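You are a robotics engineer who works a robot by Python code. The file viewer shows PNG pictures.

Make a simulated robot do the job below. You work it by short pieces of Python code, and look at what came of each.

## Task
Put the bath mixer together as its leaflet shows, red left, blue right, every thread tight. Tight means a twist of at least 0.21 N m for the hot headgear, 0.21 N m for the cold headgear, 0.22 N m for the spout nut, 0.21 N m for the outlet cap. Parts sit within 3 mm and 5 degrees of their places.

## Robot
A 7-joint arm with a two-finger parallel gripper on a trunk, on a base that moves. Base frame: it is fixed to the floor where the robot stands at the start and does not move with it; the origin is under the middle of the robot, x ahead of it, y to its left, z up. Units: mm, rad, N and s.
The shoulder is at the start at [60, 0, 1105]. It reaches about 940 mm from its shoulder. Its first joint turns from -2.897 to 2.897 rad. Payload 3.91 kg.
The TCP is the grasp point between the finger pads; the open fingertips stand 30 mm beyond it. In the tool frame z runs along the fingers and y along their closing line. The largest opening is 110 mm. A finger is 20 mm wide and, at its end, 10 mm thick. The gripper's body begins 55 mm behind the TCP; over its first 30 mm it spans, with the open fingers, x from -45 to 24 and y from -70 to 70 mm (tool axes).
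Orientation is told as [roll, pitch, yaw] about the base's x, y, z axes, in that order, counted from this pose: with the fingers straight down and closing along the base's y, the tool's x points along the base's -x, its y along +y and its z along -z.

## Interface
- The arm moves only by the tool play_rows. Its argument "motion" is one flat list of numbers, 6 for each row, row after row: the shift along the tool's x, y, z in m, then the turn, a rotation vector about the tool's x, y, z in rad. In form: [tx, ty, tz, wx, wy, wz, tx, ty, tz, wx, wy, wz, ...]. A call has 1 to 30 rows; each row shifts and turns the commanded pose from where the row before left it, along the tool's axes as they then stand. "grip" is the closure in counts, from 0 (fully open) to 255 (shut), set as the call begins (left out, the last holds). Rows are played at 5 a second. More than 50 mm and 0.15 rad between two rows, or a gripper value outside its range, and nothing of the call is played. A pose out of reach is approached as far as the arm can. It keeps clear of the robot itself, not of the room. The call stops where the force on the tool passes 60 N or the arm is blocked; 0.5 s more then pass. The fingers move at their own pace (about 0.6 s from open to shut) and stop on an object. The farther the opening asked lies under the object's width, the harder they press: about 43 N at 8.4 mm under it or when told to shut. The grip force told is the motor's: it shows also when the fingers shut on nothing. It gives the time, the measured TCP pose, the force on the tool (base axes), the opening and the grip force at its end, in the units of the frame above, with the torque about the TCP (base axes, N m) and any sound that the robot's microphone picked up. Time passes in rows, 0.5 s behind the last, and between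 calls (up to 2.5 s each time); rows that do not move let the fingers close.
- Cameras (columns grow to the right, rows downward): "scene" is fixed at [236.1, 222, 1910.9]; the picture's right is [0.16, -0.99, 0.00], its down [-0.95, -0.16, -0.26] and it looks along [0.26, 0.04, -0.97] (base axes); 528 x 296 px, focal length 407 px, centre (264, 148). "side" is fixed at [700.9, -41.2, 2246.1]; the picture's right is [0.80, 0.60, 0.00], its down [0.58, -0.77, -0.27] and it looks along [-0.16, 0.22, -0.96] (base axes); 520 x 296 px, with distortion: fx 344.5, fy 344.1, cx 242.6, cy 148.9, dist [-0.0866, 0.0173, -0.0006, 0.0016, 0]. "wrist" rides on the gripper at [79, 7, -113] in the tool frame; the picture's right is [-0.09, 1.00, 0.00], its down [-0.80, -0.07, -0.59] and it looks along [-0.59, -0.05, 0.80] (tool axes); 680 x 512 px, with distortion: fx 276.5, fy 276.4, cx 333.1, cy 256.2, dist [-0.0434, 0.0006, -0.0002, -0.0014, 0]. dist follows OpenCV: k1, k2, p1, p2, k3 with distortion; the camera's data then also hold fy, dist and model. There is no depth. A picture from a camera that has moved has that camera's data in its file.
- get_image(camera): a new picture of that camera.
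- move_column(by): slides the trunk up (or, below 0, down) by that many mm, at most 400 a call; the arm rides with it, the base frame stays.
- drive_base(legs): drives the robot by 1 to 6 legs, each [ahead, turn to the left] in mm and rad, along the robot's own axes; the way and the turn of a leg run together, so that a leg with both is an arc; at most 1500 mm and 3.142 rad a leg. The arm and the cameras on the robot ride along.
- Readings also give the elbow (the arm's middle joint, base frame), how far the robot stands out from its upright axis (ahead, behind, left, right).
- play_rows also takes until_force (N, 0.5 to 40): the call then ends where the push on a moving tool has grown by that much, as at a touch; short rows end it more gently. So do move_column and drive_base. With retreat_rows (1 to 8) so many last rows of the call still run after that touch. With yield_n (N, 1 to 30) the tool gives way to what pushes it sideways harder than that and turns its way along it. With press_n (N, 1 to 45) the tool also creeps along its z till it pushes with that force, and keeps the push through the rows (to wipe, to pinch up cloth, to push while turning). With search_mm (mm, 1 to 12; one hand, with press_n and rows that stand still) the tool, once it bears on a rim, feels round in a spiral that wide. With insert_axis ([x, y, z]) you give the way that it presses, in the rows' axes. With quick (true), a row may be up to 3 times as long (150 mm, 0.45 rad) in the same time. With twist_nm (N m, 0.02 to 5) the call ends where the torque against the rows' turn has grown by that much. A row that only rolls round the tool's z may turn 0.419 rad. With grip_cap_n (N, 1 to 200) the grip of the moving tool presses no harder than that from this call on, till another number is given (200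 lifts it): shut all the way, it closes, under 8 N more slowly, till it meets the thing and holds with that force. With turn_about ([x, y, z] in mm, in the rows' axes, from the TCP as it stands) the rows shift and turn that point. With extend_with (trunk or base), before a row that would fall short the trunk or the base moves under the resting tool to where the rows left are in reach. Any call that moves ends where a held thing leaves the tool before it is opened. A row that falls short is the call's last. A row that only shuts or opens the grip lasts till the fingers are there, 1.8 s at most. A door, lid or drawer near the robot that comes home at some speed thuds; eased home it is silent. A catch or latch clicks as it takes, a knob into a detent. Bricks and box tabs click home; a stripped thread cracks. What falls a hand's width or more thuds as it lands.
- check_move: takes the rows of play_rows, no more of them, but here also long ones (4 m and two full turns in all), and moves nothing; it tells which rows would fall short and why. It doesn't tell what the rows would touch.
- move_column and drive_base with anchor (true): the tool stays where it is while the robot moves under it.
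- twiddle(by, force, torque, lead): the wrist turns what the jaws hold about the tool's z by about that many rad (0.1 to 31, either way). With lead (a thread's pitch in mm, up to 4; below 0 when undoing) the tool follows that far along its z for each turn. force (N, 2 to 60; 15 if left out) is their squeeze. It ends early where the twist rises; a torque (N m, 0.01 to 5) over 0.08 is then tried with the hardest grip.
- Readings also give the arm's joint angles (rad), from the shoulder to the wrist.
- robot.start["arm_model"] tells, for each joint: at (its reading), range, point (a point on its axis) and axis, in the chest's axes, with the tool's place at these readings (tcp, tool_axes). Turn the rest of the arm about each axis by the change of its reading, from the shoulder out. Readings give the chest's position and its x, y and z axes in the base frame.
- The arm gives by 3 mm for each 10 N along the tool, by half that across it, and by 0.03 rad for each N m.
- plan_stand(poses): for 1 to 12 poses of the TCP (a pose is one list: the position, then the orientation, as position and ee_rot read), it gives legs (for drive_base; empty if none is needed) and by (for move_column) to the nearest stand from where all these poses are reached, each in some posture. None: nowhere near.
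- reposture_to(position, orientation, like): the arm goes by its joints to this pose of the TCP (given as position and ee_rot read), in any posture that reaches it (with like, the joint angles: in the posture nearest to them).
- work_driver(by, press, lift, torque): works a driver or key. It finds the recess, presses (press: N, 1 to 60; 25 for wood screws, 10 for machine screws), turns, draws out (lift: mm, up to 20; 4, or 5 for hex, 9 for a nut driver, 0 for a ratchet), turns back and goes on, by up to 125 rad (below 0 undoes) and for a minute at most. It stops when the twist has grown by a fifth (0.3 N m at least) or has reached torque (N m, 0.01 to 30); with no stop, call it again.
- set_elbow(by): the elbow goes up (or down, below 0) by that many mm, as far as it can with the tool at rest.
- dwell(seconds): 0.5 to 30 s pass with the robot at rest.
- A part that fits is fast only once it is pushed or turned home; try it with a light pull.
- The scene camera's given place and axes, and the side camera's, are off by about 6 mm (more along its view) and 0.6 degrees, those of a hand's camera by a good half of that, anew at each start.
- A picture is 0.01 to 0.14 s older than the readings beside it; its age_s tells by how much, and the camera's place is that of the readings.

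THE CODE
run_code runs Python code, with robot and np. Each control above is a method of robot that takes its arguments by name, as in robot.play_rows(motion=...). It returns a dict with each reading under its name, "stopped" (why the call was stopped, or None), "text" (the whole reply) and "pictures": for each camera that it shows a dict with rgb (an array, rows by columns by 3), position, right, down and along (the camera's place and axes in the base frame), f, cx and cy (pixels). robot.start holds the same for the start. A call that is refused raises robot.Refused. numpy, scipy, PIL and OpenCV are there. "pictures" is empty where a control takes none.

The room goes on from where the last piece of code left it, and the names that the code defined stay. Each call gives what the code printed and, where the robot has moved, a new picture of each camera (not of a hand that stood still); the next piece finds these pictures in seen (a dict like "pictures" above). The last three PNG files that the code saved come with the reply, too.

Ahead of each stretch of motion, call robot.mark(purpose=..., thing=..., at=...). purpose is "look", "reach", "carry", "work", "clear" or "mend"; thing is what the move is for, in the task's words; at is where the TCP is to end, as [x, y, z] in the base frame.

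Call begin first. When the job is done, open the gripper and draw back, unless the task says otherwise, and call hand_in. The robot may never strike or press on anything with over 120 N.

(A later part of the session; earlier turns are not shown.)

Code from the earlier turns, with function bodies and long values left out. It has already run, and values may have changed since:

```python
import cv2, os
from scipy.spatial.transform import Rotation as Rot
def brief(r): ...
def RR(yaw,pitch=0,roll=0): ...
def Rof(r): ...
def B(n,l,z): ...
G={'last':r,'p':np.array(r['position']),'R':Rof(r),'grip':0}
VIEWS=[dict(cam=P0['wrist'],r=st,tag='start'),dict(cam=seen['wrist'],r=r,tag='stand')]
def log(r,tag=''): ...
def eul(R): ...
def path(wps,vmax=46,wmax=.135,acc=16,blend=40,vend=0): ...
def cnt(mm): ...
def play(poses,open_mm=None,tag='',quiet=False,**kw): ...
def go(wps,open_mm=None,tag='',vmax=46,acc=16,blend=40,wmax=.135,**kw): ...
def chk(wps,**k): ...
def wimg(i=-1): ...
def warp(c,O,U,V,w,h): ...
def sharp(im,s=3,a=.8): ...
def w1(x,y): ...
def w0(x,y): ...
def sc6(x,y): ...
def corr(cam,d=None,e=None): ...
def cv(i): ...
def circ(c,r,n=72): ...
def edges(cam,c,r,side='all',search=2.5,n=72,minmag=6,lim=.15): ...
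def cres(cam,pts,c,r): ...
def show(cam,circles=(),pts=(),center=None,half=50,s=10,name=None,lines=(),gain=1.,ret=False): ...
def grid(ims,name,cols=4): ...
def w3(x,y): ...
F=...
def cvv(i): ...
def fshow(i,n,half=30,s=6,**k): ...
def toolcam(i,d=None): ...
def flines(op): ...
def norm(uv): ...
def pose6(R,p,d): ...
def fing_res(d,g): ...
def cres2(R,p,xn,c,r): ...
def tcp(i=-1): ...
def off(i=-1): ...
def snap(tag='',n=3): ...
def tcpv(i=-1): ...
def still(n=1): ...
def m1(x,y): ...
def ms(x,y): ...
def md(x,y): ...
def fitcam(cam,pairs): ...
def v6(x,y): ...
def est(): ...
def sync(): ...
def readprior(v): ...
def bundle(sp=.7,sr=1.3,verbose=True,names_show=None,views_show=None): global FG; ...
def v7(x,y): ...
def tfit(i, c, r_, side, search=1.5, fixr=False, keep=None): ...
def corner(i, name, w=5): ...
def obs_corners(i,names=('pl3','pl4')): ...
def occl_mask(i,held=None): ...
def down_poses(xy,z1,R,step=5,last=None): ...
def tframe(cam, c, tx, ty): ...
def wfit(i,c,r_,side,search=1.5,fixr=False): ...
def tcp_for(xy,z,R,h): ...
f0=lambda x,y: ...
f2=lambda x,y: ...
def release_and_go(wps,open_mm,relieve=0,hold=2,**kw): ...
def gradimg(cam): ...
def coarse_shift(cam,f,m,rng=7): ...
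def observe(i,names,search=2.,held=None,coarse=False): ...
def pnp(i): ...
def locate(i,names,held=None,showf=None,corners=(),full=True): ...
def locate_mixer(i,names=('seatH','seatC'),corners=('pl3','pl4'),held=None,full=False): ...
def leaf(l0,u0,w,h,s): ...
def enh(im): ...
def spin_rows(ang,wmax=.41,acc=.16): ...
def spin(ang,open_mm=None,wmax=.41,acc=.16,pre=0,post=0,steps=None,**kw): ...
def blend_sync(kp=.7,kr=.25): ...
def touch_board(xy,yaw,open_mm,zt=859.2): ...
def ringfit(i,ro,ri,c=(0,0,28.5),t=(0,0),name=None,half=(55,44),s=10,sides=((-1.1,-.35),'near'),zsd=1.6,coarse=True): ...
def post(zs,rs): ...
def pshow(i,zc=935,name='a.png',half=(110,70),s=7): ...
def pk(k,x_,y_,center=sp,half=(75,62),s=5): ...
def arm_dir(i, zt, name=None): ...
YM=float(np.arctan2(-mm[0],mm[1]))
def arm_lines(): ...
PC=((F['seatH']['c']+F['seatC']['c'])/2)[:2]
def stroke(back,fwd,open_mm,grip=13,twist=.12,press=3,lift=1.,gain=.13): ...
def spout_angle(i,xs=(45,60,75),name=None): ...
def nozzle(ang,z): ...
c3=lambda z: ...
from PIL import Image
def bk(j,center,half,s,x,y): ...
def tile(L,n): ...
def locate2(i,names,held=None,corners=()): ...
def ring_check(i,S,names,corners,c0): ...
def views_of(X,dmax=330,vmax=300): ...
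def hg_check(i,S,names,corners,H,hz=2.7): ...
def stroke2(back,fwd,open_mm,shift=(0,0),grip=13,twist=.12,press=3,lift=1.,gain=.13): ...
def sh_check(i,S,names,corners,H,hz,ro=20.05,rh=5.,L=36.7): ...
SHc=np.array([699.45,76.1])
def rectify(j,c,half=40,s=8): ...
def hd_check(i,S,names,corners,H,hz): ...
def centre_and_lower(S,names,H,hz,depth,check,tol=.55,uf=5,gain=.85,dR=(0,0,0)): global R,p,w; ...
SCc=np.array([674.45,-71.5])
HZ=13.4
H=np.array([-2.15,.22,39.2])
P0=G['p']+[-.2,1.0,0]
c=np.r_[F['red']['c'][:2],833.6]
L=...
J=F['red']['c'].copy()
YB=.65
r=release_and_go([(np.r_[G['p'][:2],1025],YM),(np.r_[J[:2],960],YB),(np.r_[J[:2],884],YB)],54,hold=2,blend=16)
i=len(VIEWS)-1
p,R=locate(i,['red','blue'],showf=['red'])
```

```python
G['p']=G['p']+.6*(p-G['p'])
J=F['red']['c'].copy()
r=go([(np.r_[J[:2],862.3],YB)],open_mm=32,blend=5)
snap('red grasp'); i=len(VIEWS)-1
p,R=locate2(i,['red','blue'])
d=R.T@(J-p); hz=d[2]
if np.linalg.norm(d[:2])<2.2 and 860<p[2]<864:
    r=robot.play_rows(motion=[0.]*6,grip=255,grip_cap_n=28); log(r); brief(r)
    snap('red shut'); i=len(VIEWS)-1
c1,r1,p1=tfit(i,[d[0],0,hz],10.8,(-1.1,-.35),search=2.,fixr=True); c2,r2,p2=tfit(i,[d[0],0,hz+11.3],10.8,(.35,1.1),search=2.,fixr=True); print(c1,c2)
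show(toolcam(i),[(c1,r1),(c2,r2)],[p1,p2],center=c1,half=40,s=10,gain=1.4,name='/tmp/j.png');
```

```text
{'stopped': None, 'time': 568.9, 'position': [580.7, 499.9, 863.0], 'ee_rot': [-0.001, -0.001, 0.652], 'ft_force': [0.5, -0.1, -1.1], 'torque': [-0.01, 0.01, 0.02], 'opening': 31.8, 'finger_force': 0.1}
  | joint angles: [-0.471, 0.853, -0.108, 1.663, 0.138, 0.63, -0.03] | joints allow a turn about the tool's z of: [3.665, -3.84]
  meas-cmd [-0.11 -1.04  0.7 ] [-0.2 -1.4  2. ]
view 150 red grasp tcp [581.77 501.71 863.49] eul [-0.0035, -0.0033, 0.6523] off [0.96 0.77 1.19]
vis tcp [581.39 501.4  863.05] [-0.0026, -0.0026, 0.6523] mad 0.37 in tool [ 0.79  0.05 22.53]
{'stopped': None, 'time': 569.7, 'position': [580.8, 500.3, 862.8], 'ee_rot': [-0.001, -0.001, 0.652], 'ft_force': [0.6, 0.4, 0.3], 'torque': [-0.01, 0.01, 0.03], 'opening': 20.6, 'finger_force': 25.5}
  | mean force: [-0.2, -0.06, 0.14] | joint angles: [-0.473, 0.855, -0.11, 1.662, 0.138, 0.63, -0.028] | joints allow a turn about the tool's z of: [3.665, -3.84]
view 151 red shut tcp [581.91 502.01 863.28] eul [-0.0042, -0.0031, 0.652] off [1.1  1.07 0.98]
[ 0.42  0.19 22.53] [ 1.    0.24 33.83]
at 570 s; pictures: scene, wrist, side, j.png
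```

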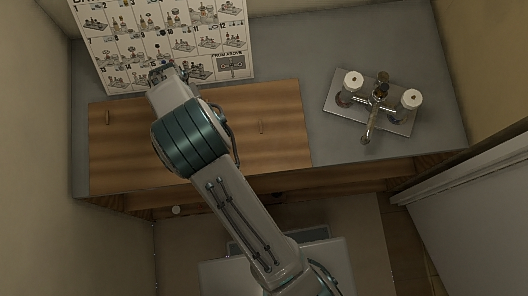

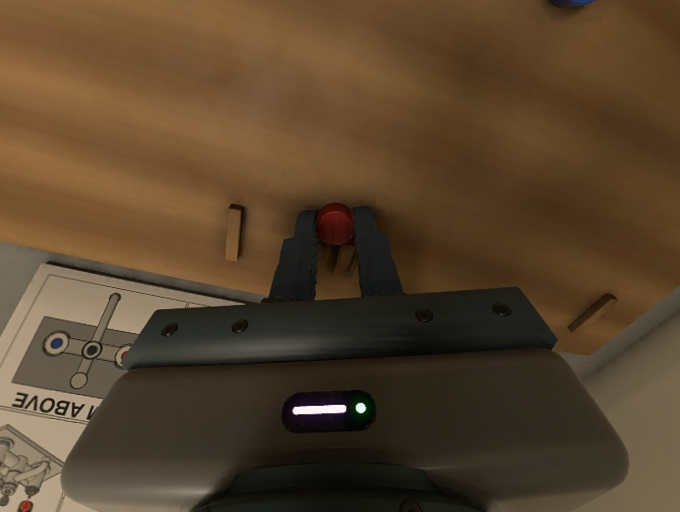

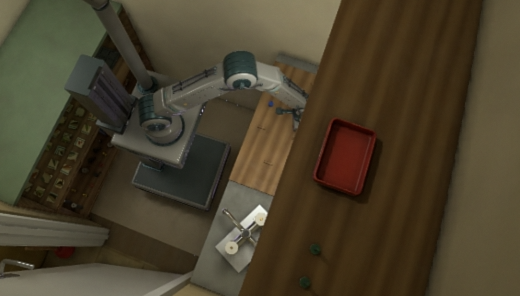

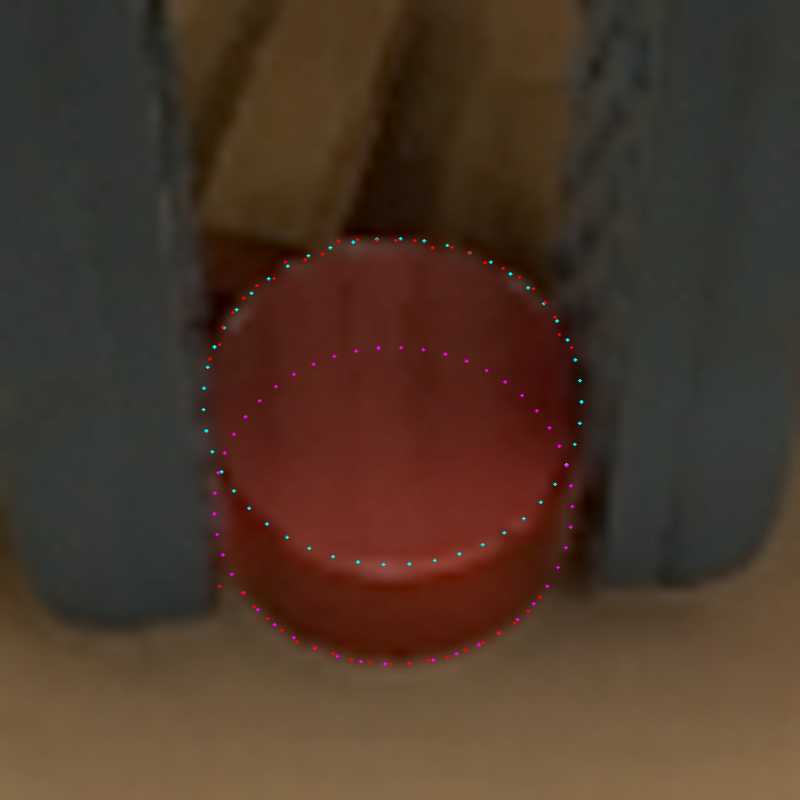

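```python
HZ=22.5; H=np.array([.7,.2,33.8])
robot.mark(purpose='carry',thing='red button, onto the left spindle',at=[float(SHc[0]),float(SHc[1]),998.])
Rv=RR(YM); t=tcp_for(SHc,1009.5,Rv,H)
r=go([(np.r_[G['p'][:2],965],YB),(np.r_[t[:2],1038],YM),(t,YM)],blend=18)
snap('red over'); i=len(VIEWS)-1
def bt_check(i,S,names,corners,H,hz):
    p,R=locate_mixer(i,names=names,corners=corners,held=(12,hz,hz+12))
    c1,r1,p1=tfit(i,[H[0],H[1],hz],10.9,(-1.1,-.35),search=2.,fixr=True); c2,r2,p2=tfit(i,[H[0],H[1],hz+11.3],10.9,(.35,1.1),search=2.,fixr=True); print('in tool',c1,c2)
    w=p+R@H; print('bottom',w,'err',w[:2]-S,'top z',(p+R@[0,0,hz])[2])
    show(cvv(i),[(p+R@c1,10.9),(np.r_[S,971.5],4),(np.r_[S,964],23.2),(p+R@c2,10.9)],center=w,half=(55,55),s=7,gain=1.2,name='/tmp/j.png')
    return p,R,w
p,R,w=bt_check(i,SHc,('knob','spC','capT'),('pl1','pl2'),H,HZ)
```

```text
{'stopped': None, 'time': 573.2, 'position': [700.2, 76.6, 1009.9], 'ee_rot': [-0.002, -0.002, -0.163], 'ft_force': [0.3, -0.7, 0.2], 'torque': [0.02, 0.02, -0.02], 'opening': 20.6, 'finger_force': 25.7}
  | joint angles: [0.169, 0.597, -0.382, 1.691, 0.269, 0.902, -0.162] | joints allow a turn about the tool's z of: [3.665, -3.84]
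  meas-cmd [0.09 0.81 0.4 ] [-2.3 -1.6  3.5]
view 152 red over tcp [ 700.1    77.15 1008.61] eul [-0.0011, -0.0063, -0.1656] off [-0.01  1.37 -0.89]
vis tcp [ 700.41   76.62 1009.02] [-0.0005, -0.0049, -0.164] EV [-0.63  0.79 -0.07 -1.42 -1.34  1.08] mad 0.12 {'knob': [0.5, -0.5], 'spC': [0.0, -0.5], 'capT': [-0.5, -1.5]}
in tool [ 0.9   0.19 22.5 ] [ 0.93  0.23 33.8 ]
bottom [699.91  76.88 975.22] err [0.46 0.78] top z 986.522286271202
at 573 s; pictures: scene, wrist, side, j.png
```

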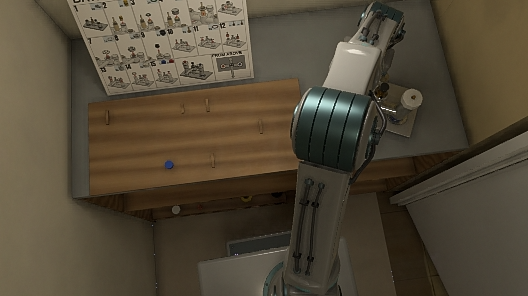

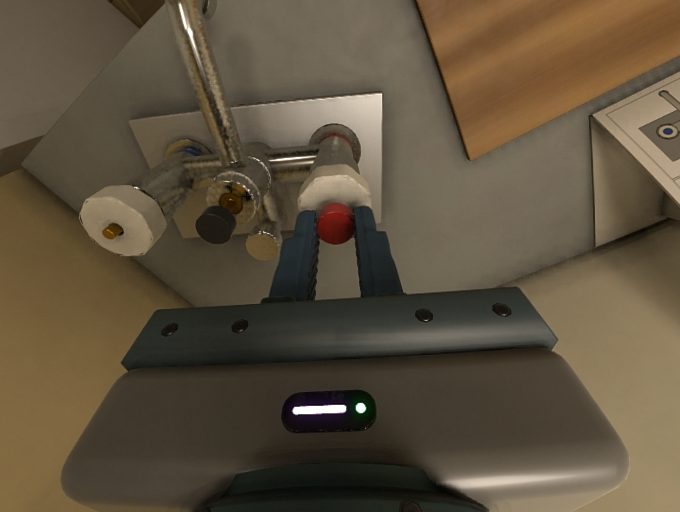

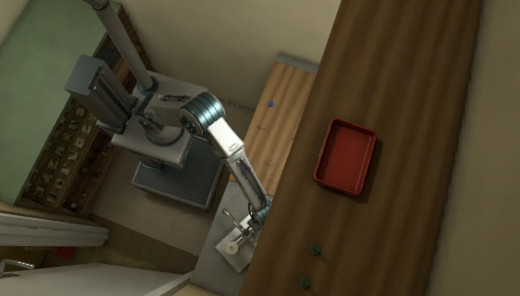

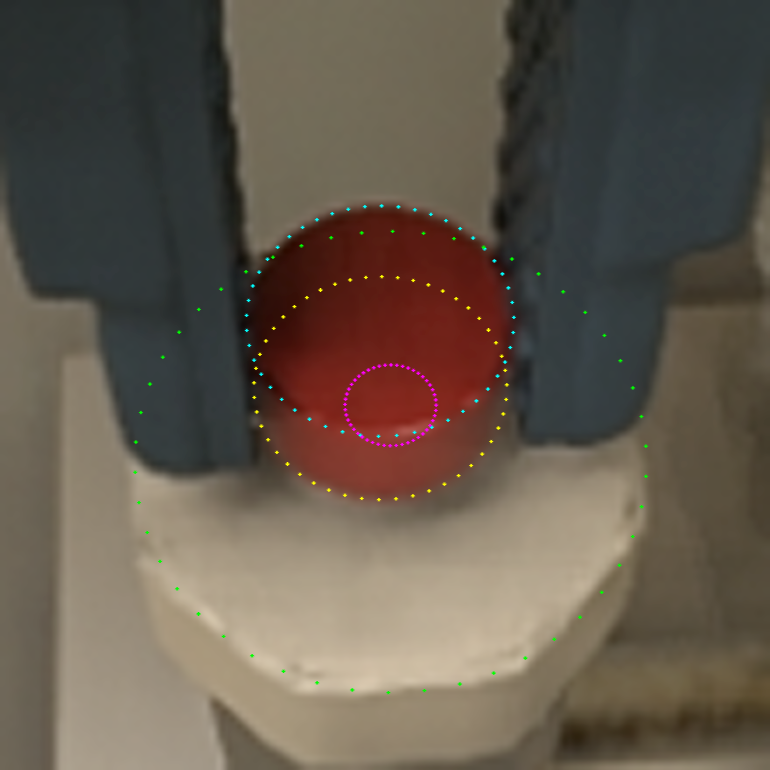

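```python
G['p'][2]=p[2]; P0=G['p']+[-.3,-.9,0]
r=play([(P0-[0,0,d_],G['R']) for d_ in np.r_[1.,2.5,4.,np.arange(6,20,2.)]],until_force=7)
G['p'][2]=r['position'][2]-.6
snap('red down'); p,R,w=bt_check(len(VIEWS)-1,SHc,('knob','spC','capT'),('pl1','pl2'),H,HZ)
```

```text
{'stopped': "stopped in row 10: the force on the tool changed by as much as was asked; the commanded pose now lies on the row's line, as far along as the tool got", 'time': 575.7, 'position': [699.8, 75.4, 998.8], 'ee_rot': [-0.002, -0.004, -0.163], 'ft_force': [1.6, 1.2, 1.0], 'torque': [-0.02, -0.02, 0.01], 'opening': 20.6, 'finger_force': 25.4}
  | joint angles: [0.176, 0.613, -0.375, 1.7, 0.276, 0.878, -0.169] | joints allow a turn about the tool's z of: [3.665, -3.84] | heard: snap | stopped in row 10: the force on the tool changed by as much as was asked; the commanded pose now lies on the row's line, as far along as the tool got
  meas-cmd [-0.01  0.51  7.78] [-2.6 -3.6  3.5]
view 153 red down tcp [700.78  77.4  997.1 ] eul [-0.002, -0.0049, -0.1627] off [ 0.98  2.51 -1.1 ]
vis tcp [700.58  75.82 997.7 ] [-0.0016, -0.0047, -0.1627] EV [-1.62  0.55 -0.36 -0.22 -0.31 -0.24] mad 0.11 {'knob': [1.0, -0.5], 'spC': [1.0, -0.5], 'capT': [1.0, -1.0]}
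in tool [ 1.06  0.29 22.5 ] [ 0.89  0.22 33.8 ]
bottom [700.07  76.06 963.9 ] err [ 0.62 -0.04] top z 975.2045688761036
at 576 s; pictures: scene, wrist, side, j.png
```

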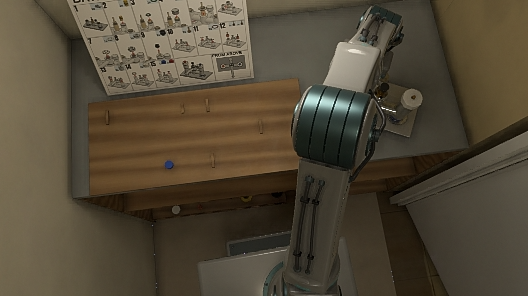

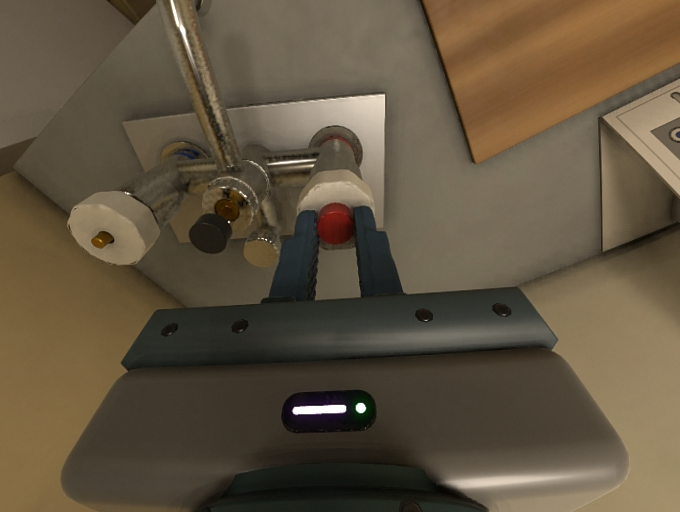

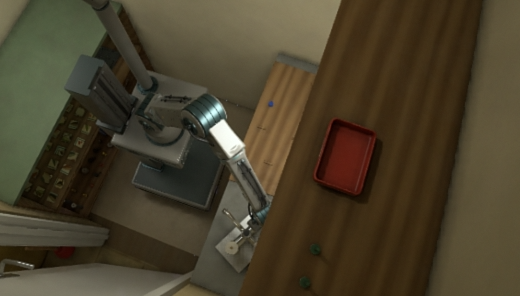

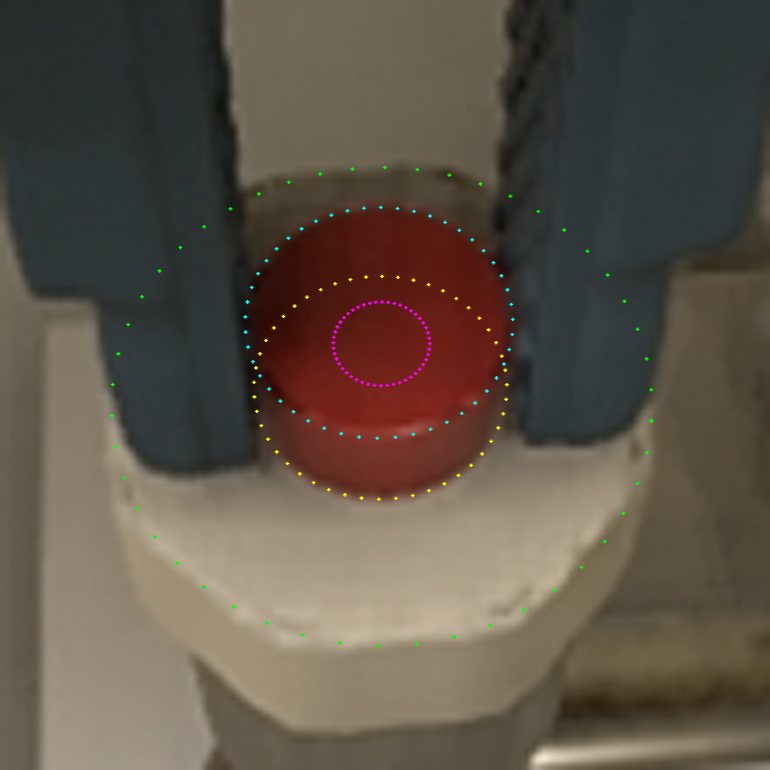

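```python
G['p']=p.copy()
J=F['blue']['c'].copy()
robot.mark(purpose='reach',thing='blue button',at=[float(J[0]),float(J[1]),862.])
r=release_and_go([(np.r_[G['p'][:2],1028],YM),(np.r_[J[:2],960],YM),(np.r_[J[:2],884],YM)],34,hold=2,blend=16)
snap('blue hover'); i=len(VIEWS)-1
p,R=locate(i,['blue'],showf=['blue'])
fshow(i,'blue',half=50,s=8,gain=1.2,name='/tmp/j.png');
```

```text
{'stopped': None, 'time': 579.9, 'position': [438.3, 520.4, 885.0], 'ee_rot': [-0.005, 0.003, -0.163], 'ft_force': [0.5, -0.1, -0.7], 'torque': [-0.02, 0.02, -0.02], 'opening': 34.5, 'finger_force': 0.1}
  | joint angles: [-0.798, 0.688, -0.209, 1.97, 0.272, 0.517, 0.892] | joints allow a turn about the tool's z of: [2.793, -5.061]
  meas-cmd [ 1.78 -0.53  1.  ] [-4.4  3.8  3.5]
view 154 blue hover tcp [438.19 520.38 883.38] eul [-0.0044, 0.0044, -0.1631] off [ 1.67 -0.56 -0.62]
vis tcp [438.13 519.85 883.67] [-0.0049, 0.0042, -0.1632] EV [-0.46  0.18 -0.19  0.31  0.45  0.16] mad 0.33 {'blue': [1.0, 0.0]}
  blue [436.53 520.94 840.52] [10.62] +- [0.11 0.11 0.29] in tool [ 1.58  1.02 43.15]
at 580 s; pictures: scene, wrist, side, j.png
```

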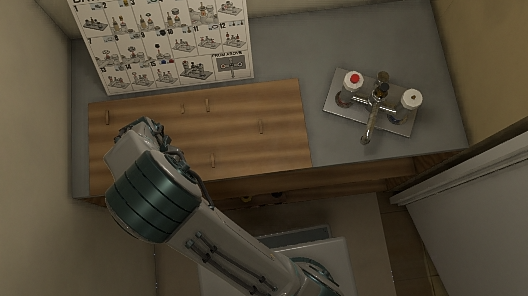

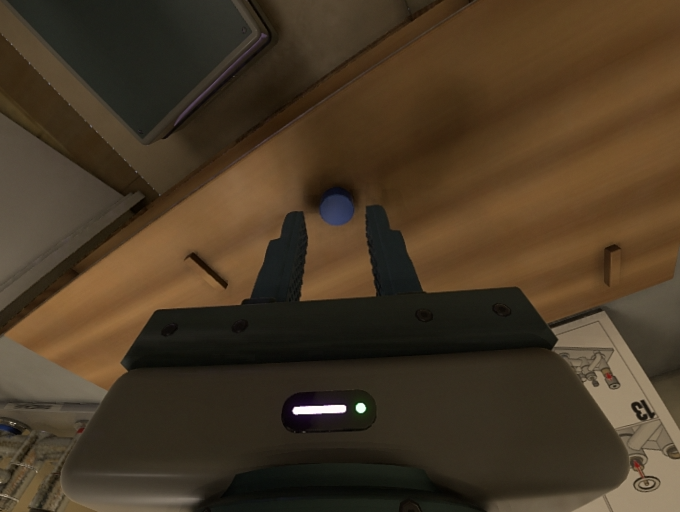

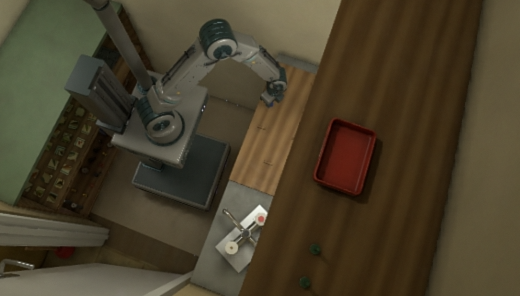

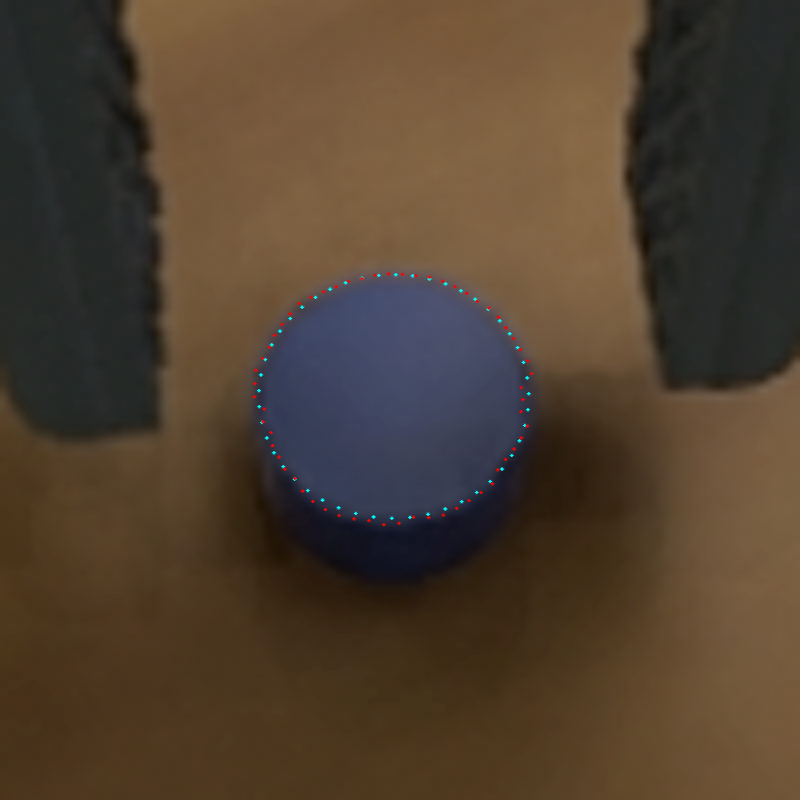

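```python
G['p']=G['p']+.65*(p-G['p']); G['R']=Rot.from_rotvec([-.002,.002,0]).as_matrix()@G['R']
J=F['blue']['c'].copy()
r=go([(np.r_[J[:2],862.5],YM)],open_mm=30,blend=5)
snap('blue grasp'); i=len(VIEWS)-1
p,R=locate2(i,['blue'])
d=R.T@(J-p); hz=d[2]
if np.linalg.norm(d[:2])<2.2 and 860<p[2]<864:
    r=robot.play_rows(motion=[0.]*6,grip=255,grip_cap_n=28); log(r); brief(r)
    snap('blue shut'); i=len(VIEWS)-1
c1,r1,p1=tfit(i,[d[0],0,hz],10.9,(-1.1,-.35),search=2.,fixr=True); c2,r2,p2=tfit(i,[d[0],0,hz+11.3],10.9,(.35,1.1),search=2.,fixr=True); print(c1,c2)
show(toolcam(i),[(c1,r1),(c2,r2)],[p1,p2],center=c1,half=40,s=10,gain=1.4,name='/tmp/j.png');
```

```text
{'stopped': None, 'time': 580.8, 'position': [436.7, 520.3, 862.0], 'ee_rot': [0.003, -0.002, -0.164], 'ft_force': [1.0, -1.0, 0.0], 'torque': [0.03, -0.01, -0.01], 'opening': 30.6, 'finger_force': 0.2}
  | joint angles: [-0.785, 0.73, -0.187, 1.977, 0.288, 0.456, 0.883] | joints allow a turn about the tool's z of: [2.793, -5.061]
  meas-cmd [ 0.17 -0.64 -0.5 ] [ 2.6 -2.5  2.5]
view 155 blue grasp tcp [436.17 520.72 861.7 ] eul [0.0023, -0.0015, -0.1631] off [-0.35 -0.22 -0.8 ]
vis tcp [436.25 519.92 861.67] [0.0022, -0.0015, -0.1635] mad 0.27 in tool [-0.07  1.01 21.16]
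{'stopped': None, 'time': 581.8, 'position': [436.5, 520.6, 861.8], 'ee_rot': [0.003, -0.002, -0.164], 'ft_force': [0.6, -0.9, 1.2], 'torque': [-0.01, -0.01, -0.04], 'opening': 20.3, 'finger_force': 25.2}
  | mean force: [0.36, 0.04, 0.12] | joint angles: [-0.787, 0.73, -0.188, 1.977, 0.288, 0.456, 0.883] | joints allow a turn about the tool's z of: [2.793, -5.061]
view 156 blue shut tcp [435.98 520.97 861.51] eul [0.0019, -0.0016, -0.163] off [-0.54  0.03 -0.99]
[-0.42  0.18 21.16] [-0.53  0.19 32.46]
at 582 s; pictures: scene, wrist, side, j.png
```

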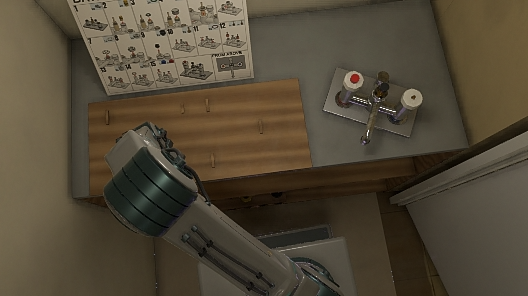

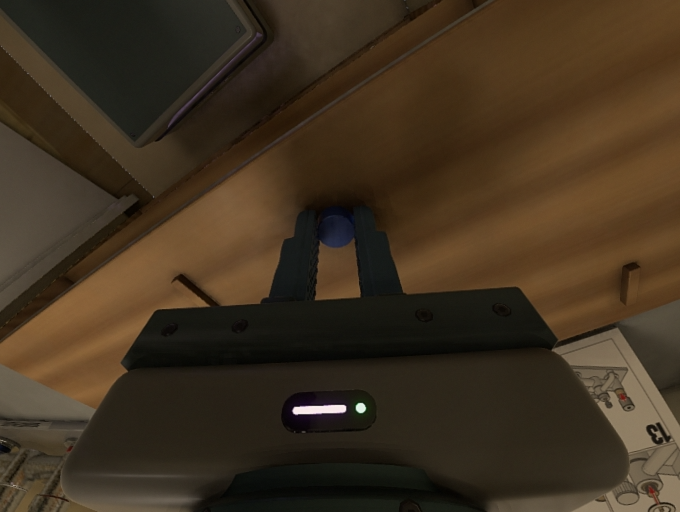

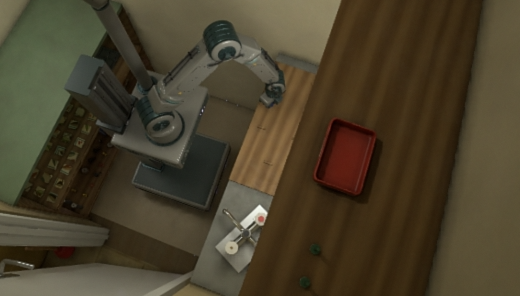

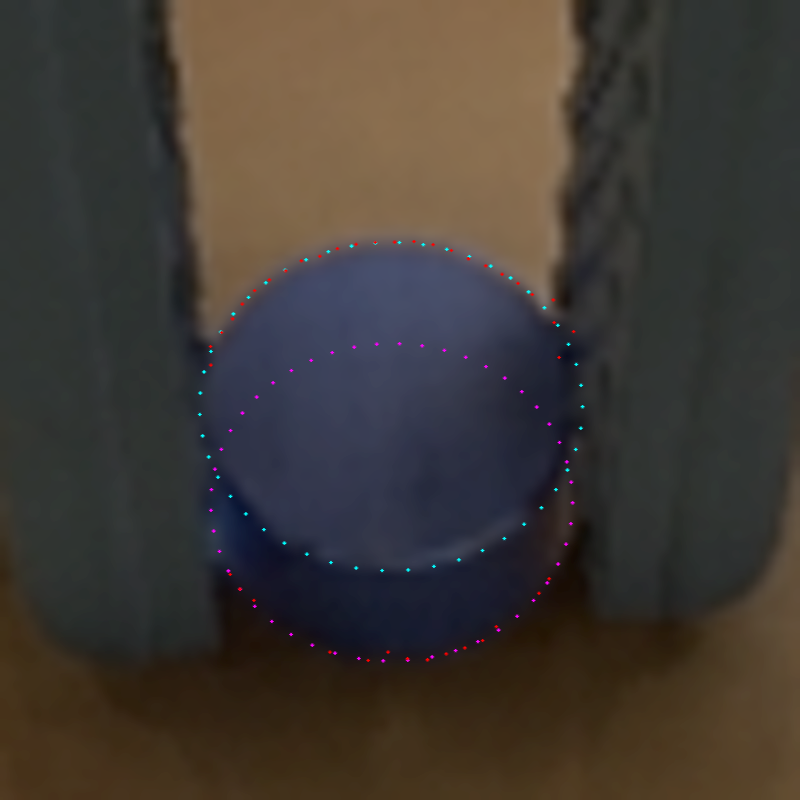

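```python
HZ=21.1; H=np.array([-.4,.2,32.4])
robot.mark(purpose='carry',thing='blue button, onto the right spindle',at=[float(SCc[0]),float(SCc[1]),996.5])
F['redT']=dict(c=np.r_[SHc,975.2],r=[10.8],sides=['far'])
Rv=RR(YM); t=tcp_for(SCc,1009,Rv,H)
r=go([(np.r_[G['p'][:2],975],YM),(np.r_[610,90,1034],YM),(np.r_[t[:2],1034],YM),(t,YM)],blend=18)
snap('blue over'); i=len(VIEWS)-1
p,R,w=bt_check(i,SCc,('knob','capT'),('pl1','pl2'),H,HZ)
```

```text
{'stopped': None, 'time': 586.4, 'position': [671.7, -73.4, 1009.0], 'ee_rot': [0.003, -0.002, -0.164], 'ft_force': [-0.4, 0.3, -0.6], 'torque': [0.04, -0.01, 0.0], 'opening': 20.3, 'finger_force': 25.1}
  | joint angles: [0.414, 0.634, -0.454, 1.649, 0.333, 0.935, -0.494] | joints allow a turn about the tool's z of: [4.014, -3.491]
  meas-cmd [-2.32 -1.77  0.  ] [ 2.6 -2.5  2.5]
view 157 blue over tcp [ 670.63  -74.2  1009.04] eul [0.0033, -0.0021, -0.1646] off [-3.39 -2.57  0.04]
vis tcp [ 671.1   -73.61 1008.57] [0.0031, -0.0024, -0.1645] EV [ 0.7  -0.09  0.57  0.38  0.04  0.14] mad 0.12 {'knob': [0.0, 0.5], 'capT': [-0.5, 0.0]}
in tool [-0.34  0.13 21.1 ] [-0.55  0.19 32.4 ]
bottom [671.62 -73.39 976.17] err [-2.83 -1.89] top z 987.4679057336746
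at 586 s; pictures: scene, wrist, side, j.png
```

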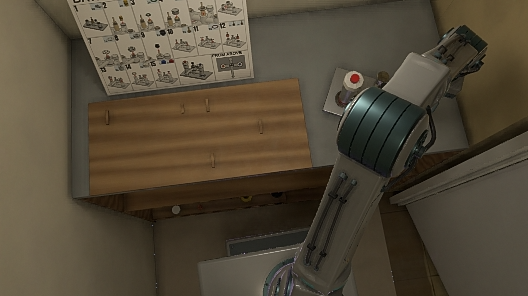

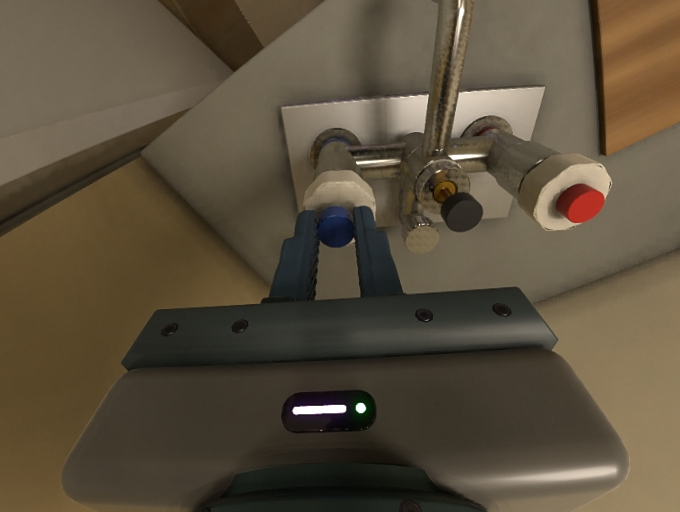

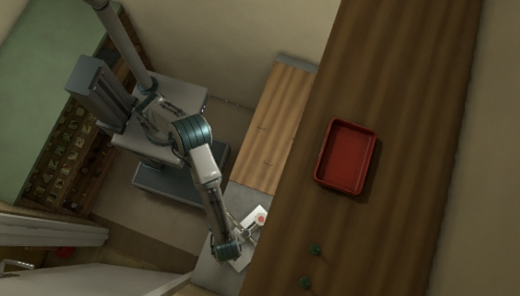

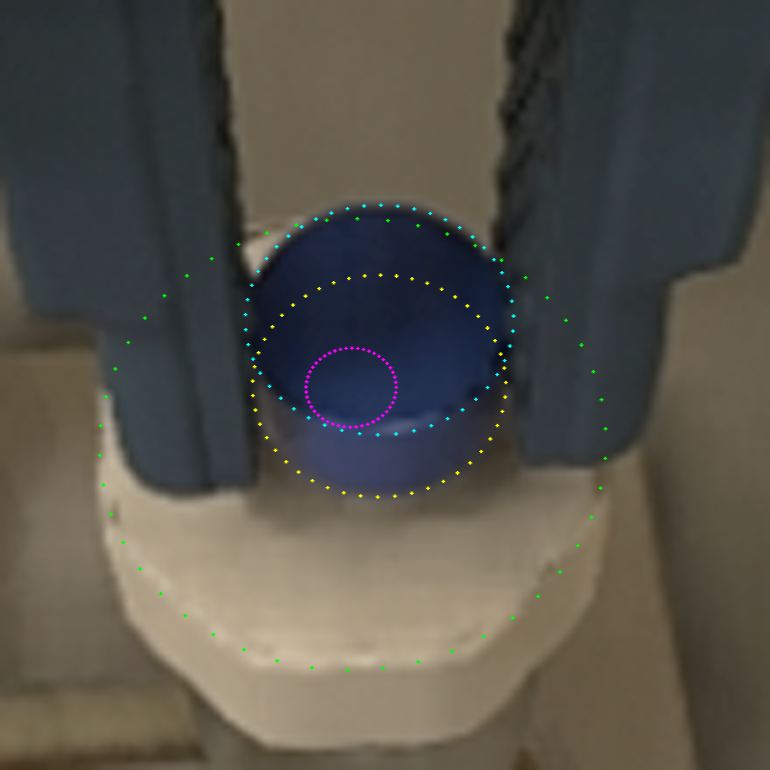

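```python
G['p']=p.copy(); d=np.r_[.75*(SCc-w[:2]),-2.]
r=play([(G['p']+d*.6,G['R']),(G['p']+d,G['R'])])
snap('blue centred'); p,R,w=bt_check(len(VIEWS)-1,SCc,('knob','capT'),('pl1','pl2'),H,HZ)
if np.linalg.norm(w[:2]-SCc)<1.3:
    G['p']=p.copy(); P0=G['p']+np.r_[.65*(SCc-w[:2]),0]
    r=play([(P0-[0,0,d_],G['R']) for d_ in np.r_[.8,2.2,np.arange(4,19,2.)]],until_force=7)
    G['p'][2]=r['position'][2]-.6
    snap('blue down'); p,R,w=bt_check(len(VIEWS)-1,SCc,('knob','capT'),('pl1','pl2'),H,HZ)
```

```text
{'stopped': None, 'time': 587.0, 'position': [673.8, -71.6, 1007.2], 'ee_rot': [0.003, -0.002, -0.164], 'ft_force': [-1.0, 0.3, 0.6], 'torque': [0.03, -0.01, -0.02], 'opening': 20.3, 'finger_force': 25.5}
  | joint angles: [0.412, 0.639, -0.452, 1.644, 0.333, 0.935, -0.489] | joints allow a turn about the tool's z of: [4.014, -3.491]
  meas-cmd [0.58 0.59 0.63] [ 2.6 -2.5  2.5]
view 158 blue centred tcp [ 673.35  -71.11 1007.22] eul [0.0015, -0.0017, -0.1648] off [0.12 1.08 0.65]
vis tcp [ 673.47  -71.83 1007.21] [0.0022, -0.0019, -0.1643] EV [-0.8   0.22  0.19  0.14 -0.92 -0.04] mad 0.13 {'knob': [1.0, 0.0], 'capT': [0.5, -0.5]}
in tool [-0.38  0.1  21.1 ] [-0.58  0.19 32.4 ]
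bottom [673.97 -71.64 974.81] err [-0.48 -0.14] top z 986.1070814696626
{'stopped': "stopped in row 8: the force on the tool changed by as much as was asked; the commanded pose now lies on the row's line, as far along as the tool got", 'time': 589.2, 'position': [673.6, -71.9, 998.3], 'ee_rot': [0.006, 0.003, -0.166], 'ft_force': [-3.7, -1.3, 1.4], 'torque': [0.02, 0.06, -0.02], 'opening': 20.3, 'finger_force': 25.6}
  | joint angles: [0.417, 0.654, -0.443, 1.648, 0.34, 0.922, -0.492] | joints allow a turn about the tool's z of: [4.014, -3.491] | heard: snap | stopped in row 8: the force on the tool changed by as much as was asked; the commanded pose now lies on the row's line, as far along as the tool got
  meas-cmd [-0.18 -0.16  9.09] [6.4 2.  0.5]
view 159 blue down tcp [672.89 -71.88 997.39] eul [0.0056, -0.0004, -0.1642] off [-0.89 -0.14 -0.31]
vis tcp [673.52 -71.76 997.58] [0.0052, 0.0006, -0.1642] EV [ 0.33  0.71  0.2  -0.96  0.36  0.23] mad 0.1 {'knob': [0.0, 0.0], 'capT': [0.0, -0.5]}
in tool [-0.38  0.12 21.1 ] [-0.6   0.17 32.4 ]
bottom [673.96 -71.46 965.18] err [-0.49  0.04] top z 976.4788441162774
at 589 s; pictures: scene, wrist, side, j.png
```

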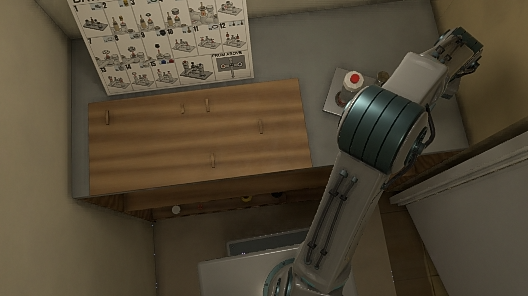

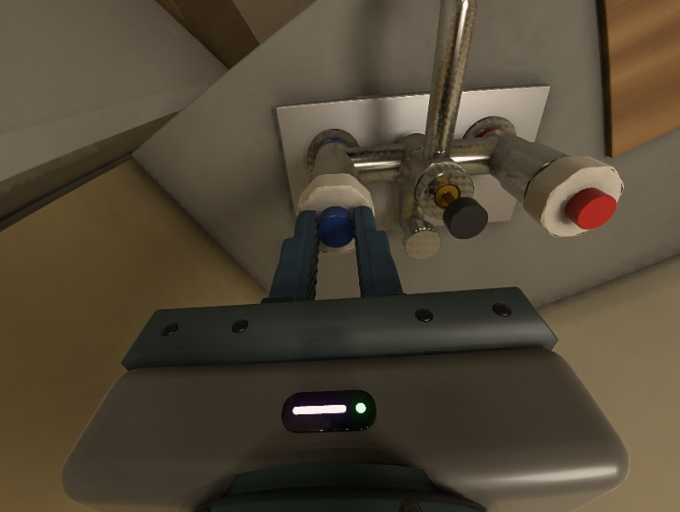

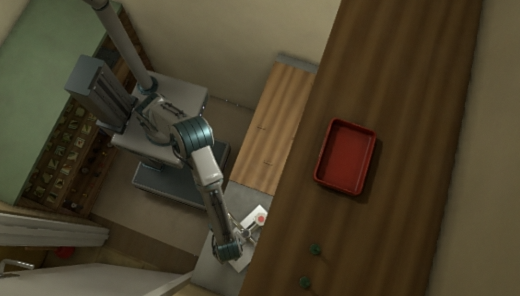

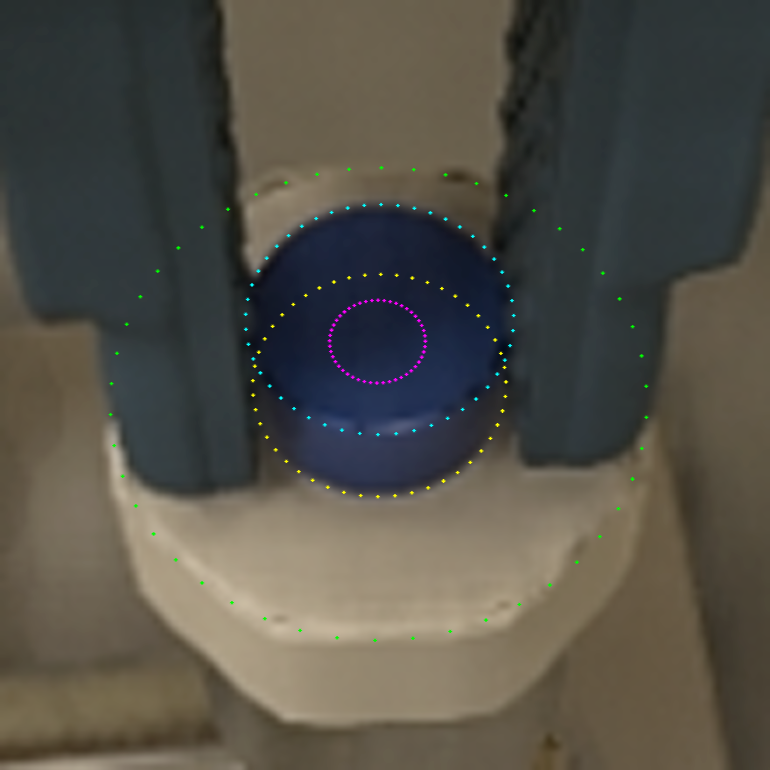

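```python
G['p']=p.copy()
robot.mark(purpose='clear',thing='bath mixer',at=[610.,15.,1110.])
r=release_and_go([(np.r_[G['p'][:2],1045],YM),(np.array([610.,15.,1110.]),YM)],100,hold=2,blend=25)
snap('final'); i=len(VIEWS)-1
F['blueT']=dict(c=np.r_[SCc,975.8],r=[10.7],sides=['far'])
p,R=locate(i,['knob','capT','redT','blueT'],None,[],('pl1','pl2'),False)
cam=cvv(i)
a=show(cam,center=[660,5,920.],half=(110,100),s=5,gain=1.2)
b=show(cam,[(np.r_[SHc,975.5],10.9),(np.r_[SCc,975.5],10.9),(np.r_[PC,976.7],10.9),(np.r_[SHc,964],23.2),(np.r_[SCc,964],23.2),(nozzle(0,893),11)],center=[660,5,920.],half=(110,100),s=5,gain=1.2)
Image.fromarray(a).save('/tmp/f1.png'); Image.fromarray(b).save('/tmp/f2.png'); Image.fromarray(spout_angle(i)).save('/tmp/sa.png')
```

```text
{'stopped': None, 'time': 592.2, 'position': [611.0, 17.7, 1110.7], 'ee_rot': [0.007, -0.002, -0.162], 'ft_force': [0.0, -0.2, -0.3], 'torque': [0.0, 0.02, -0.01], 'opening': 99.7, 'finger_force': 0.1}
  | joint angles: [0.187, 0.29, -0.497, 1.854, 0.168, 1.037, -0.257] | joints allow a turn about the tool's z of: [4.014, -2.967]
  meas-cmd [1.  2.7 0.7] [ 6.6 -3.1  4.5]
view 160 final tcp [ 609.81   17.55 1109.5 ] eul [0.0033, -0.0016, -0.1628] off [-0.19  2.55 -0.5 ]
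vis tcp [ 610.65   17.91 1109.62] [0.005, -0.0023, -0.1617] EV [ 0.27  0.57  0.34  0.57 -2.08 -0.19] mad 0.13 {'knob': [-0.5, -0.5], 'capT': [-1.0, 0.0], 'redT': [0.0, 0.0], 'blueT': [-0.5, -0.5]}
at 592 s; pictures: scene, wrist, side, f1.png, f2.png, sa.png
```

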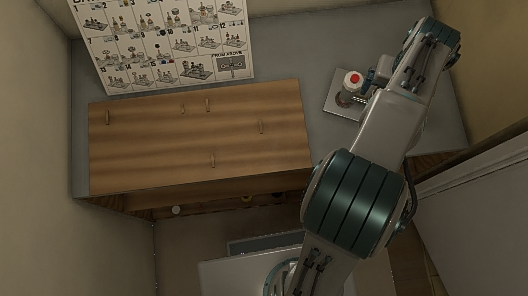

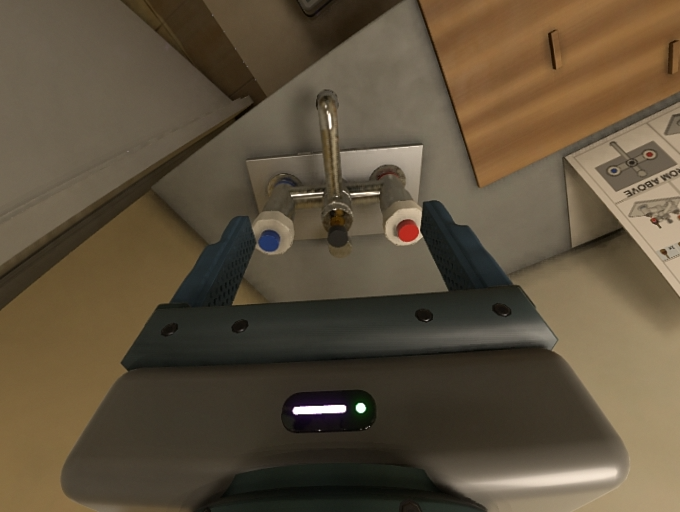

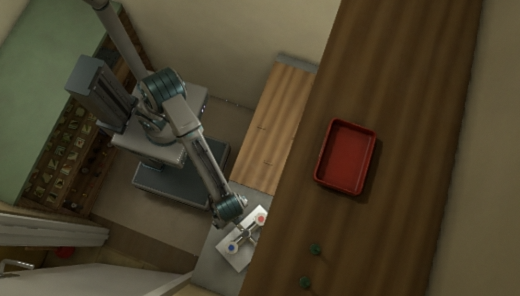

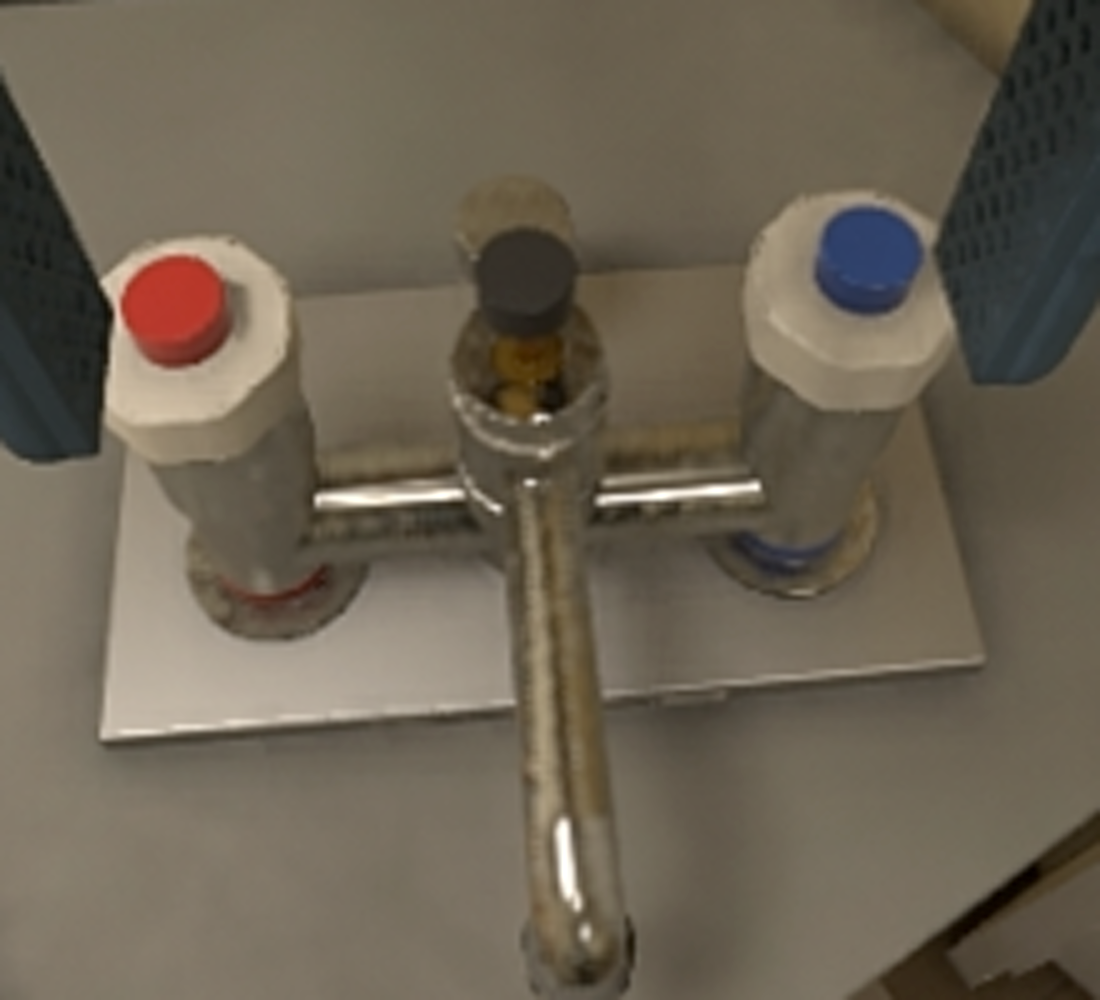

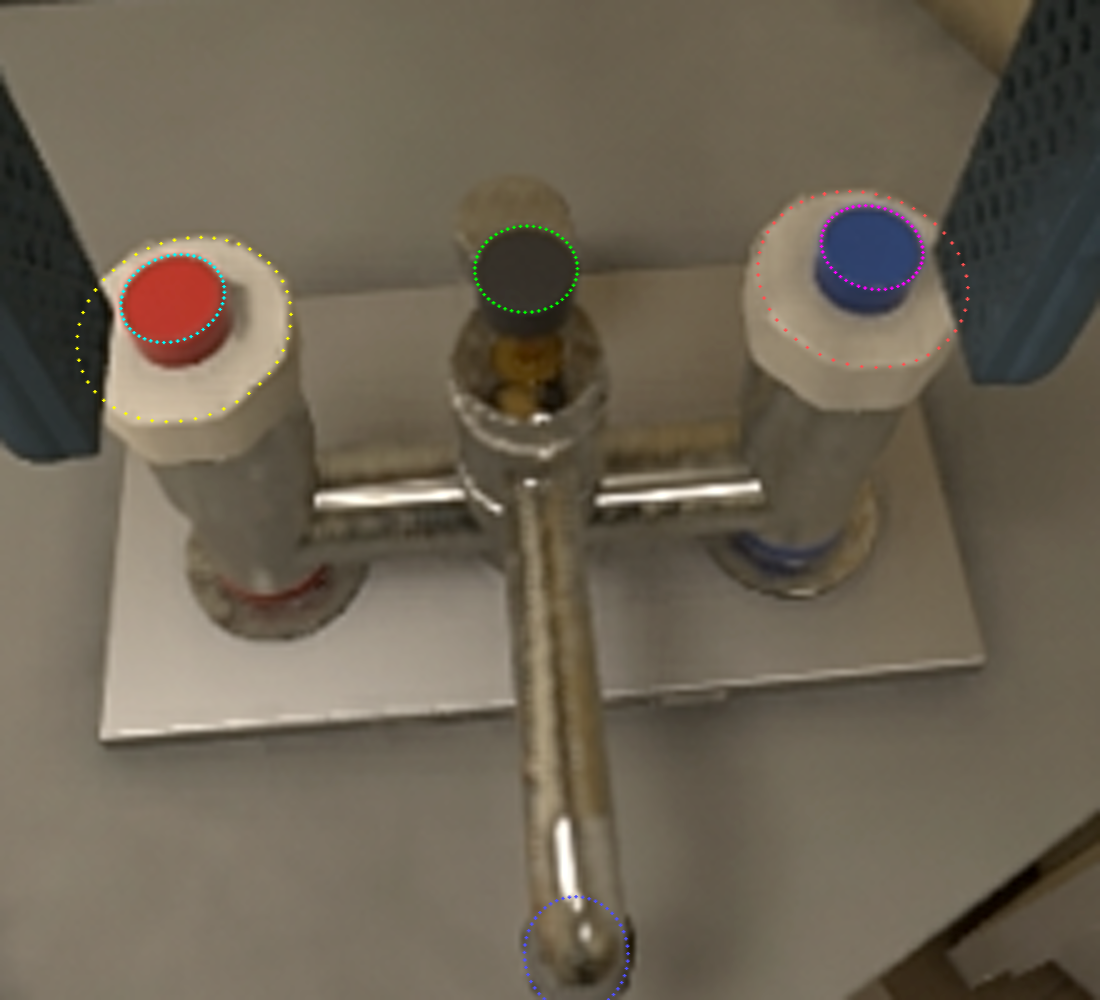

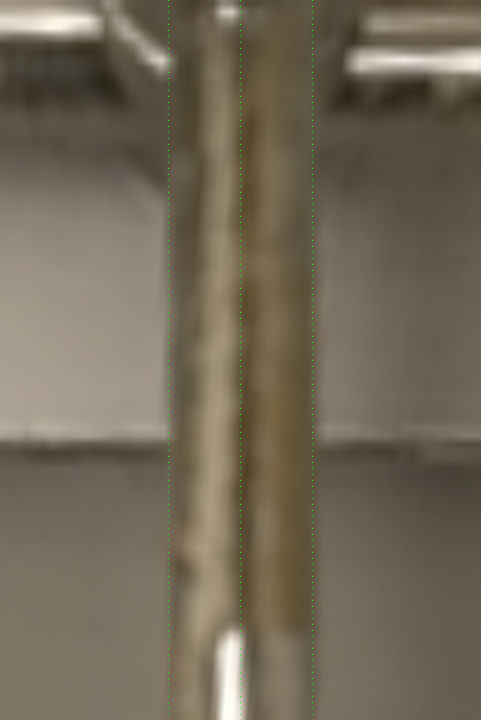

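```python
s0=robot.start['pictures']; s1={k:robot.get_image(camera=k)['pictures'][k] for k in ('scene','side')}
A=np.vstack([np.hstack([s0['scene']['rgb'],s1['scene']['rgb']]),np.pad(np.hstack([s0['side']['rgb'],s1['side']['rgb']]),((0,0),(0,16),(0,0)))])
Image.fromarray(cv2.resize(A,None,fx=1.6,fy=1.6,interpolation=cv2.INTER_CUBIC)).save('/tmp/cmp.png')
```

```text
at 592 s; pictures: cmp.png
```

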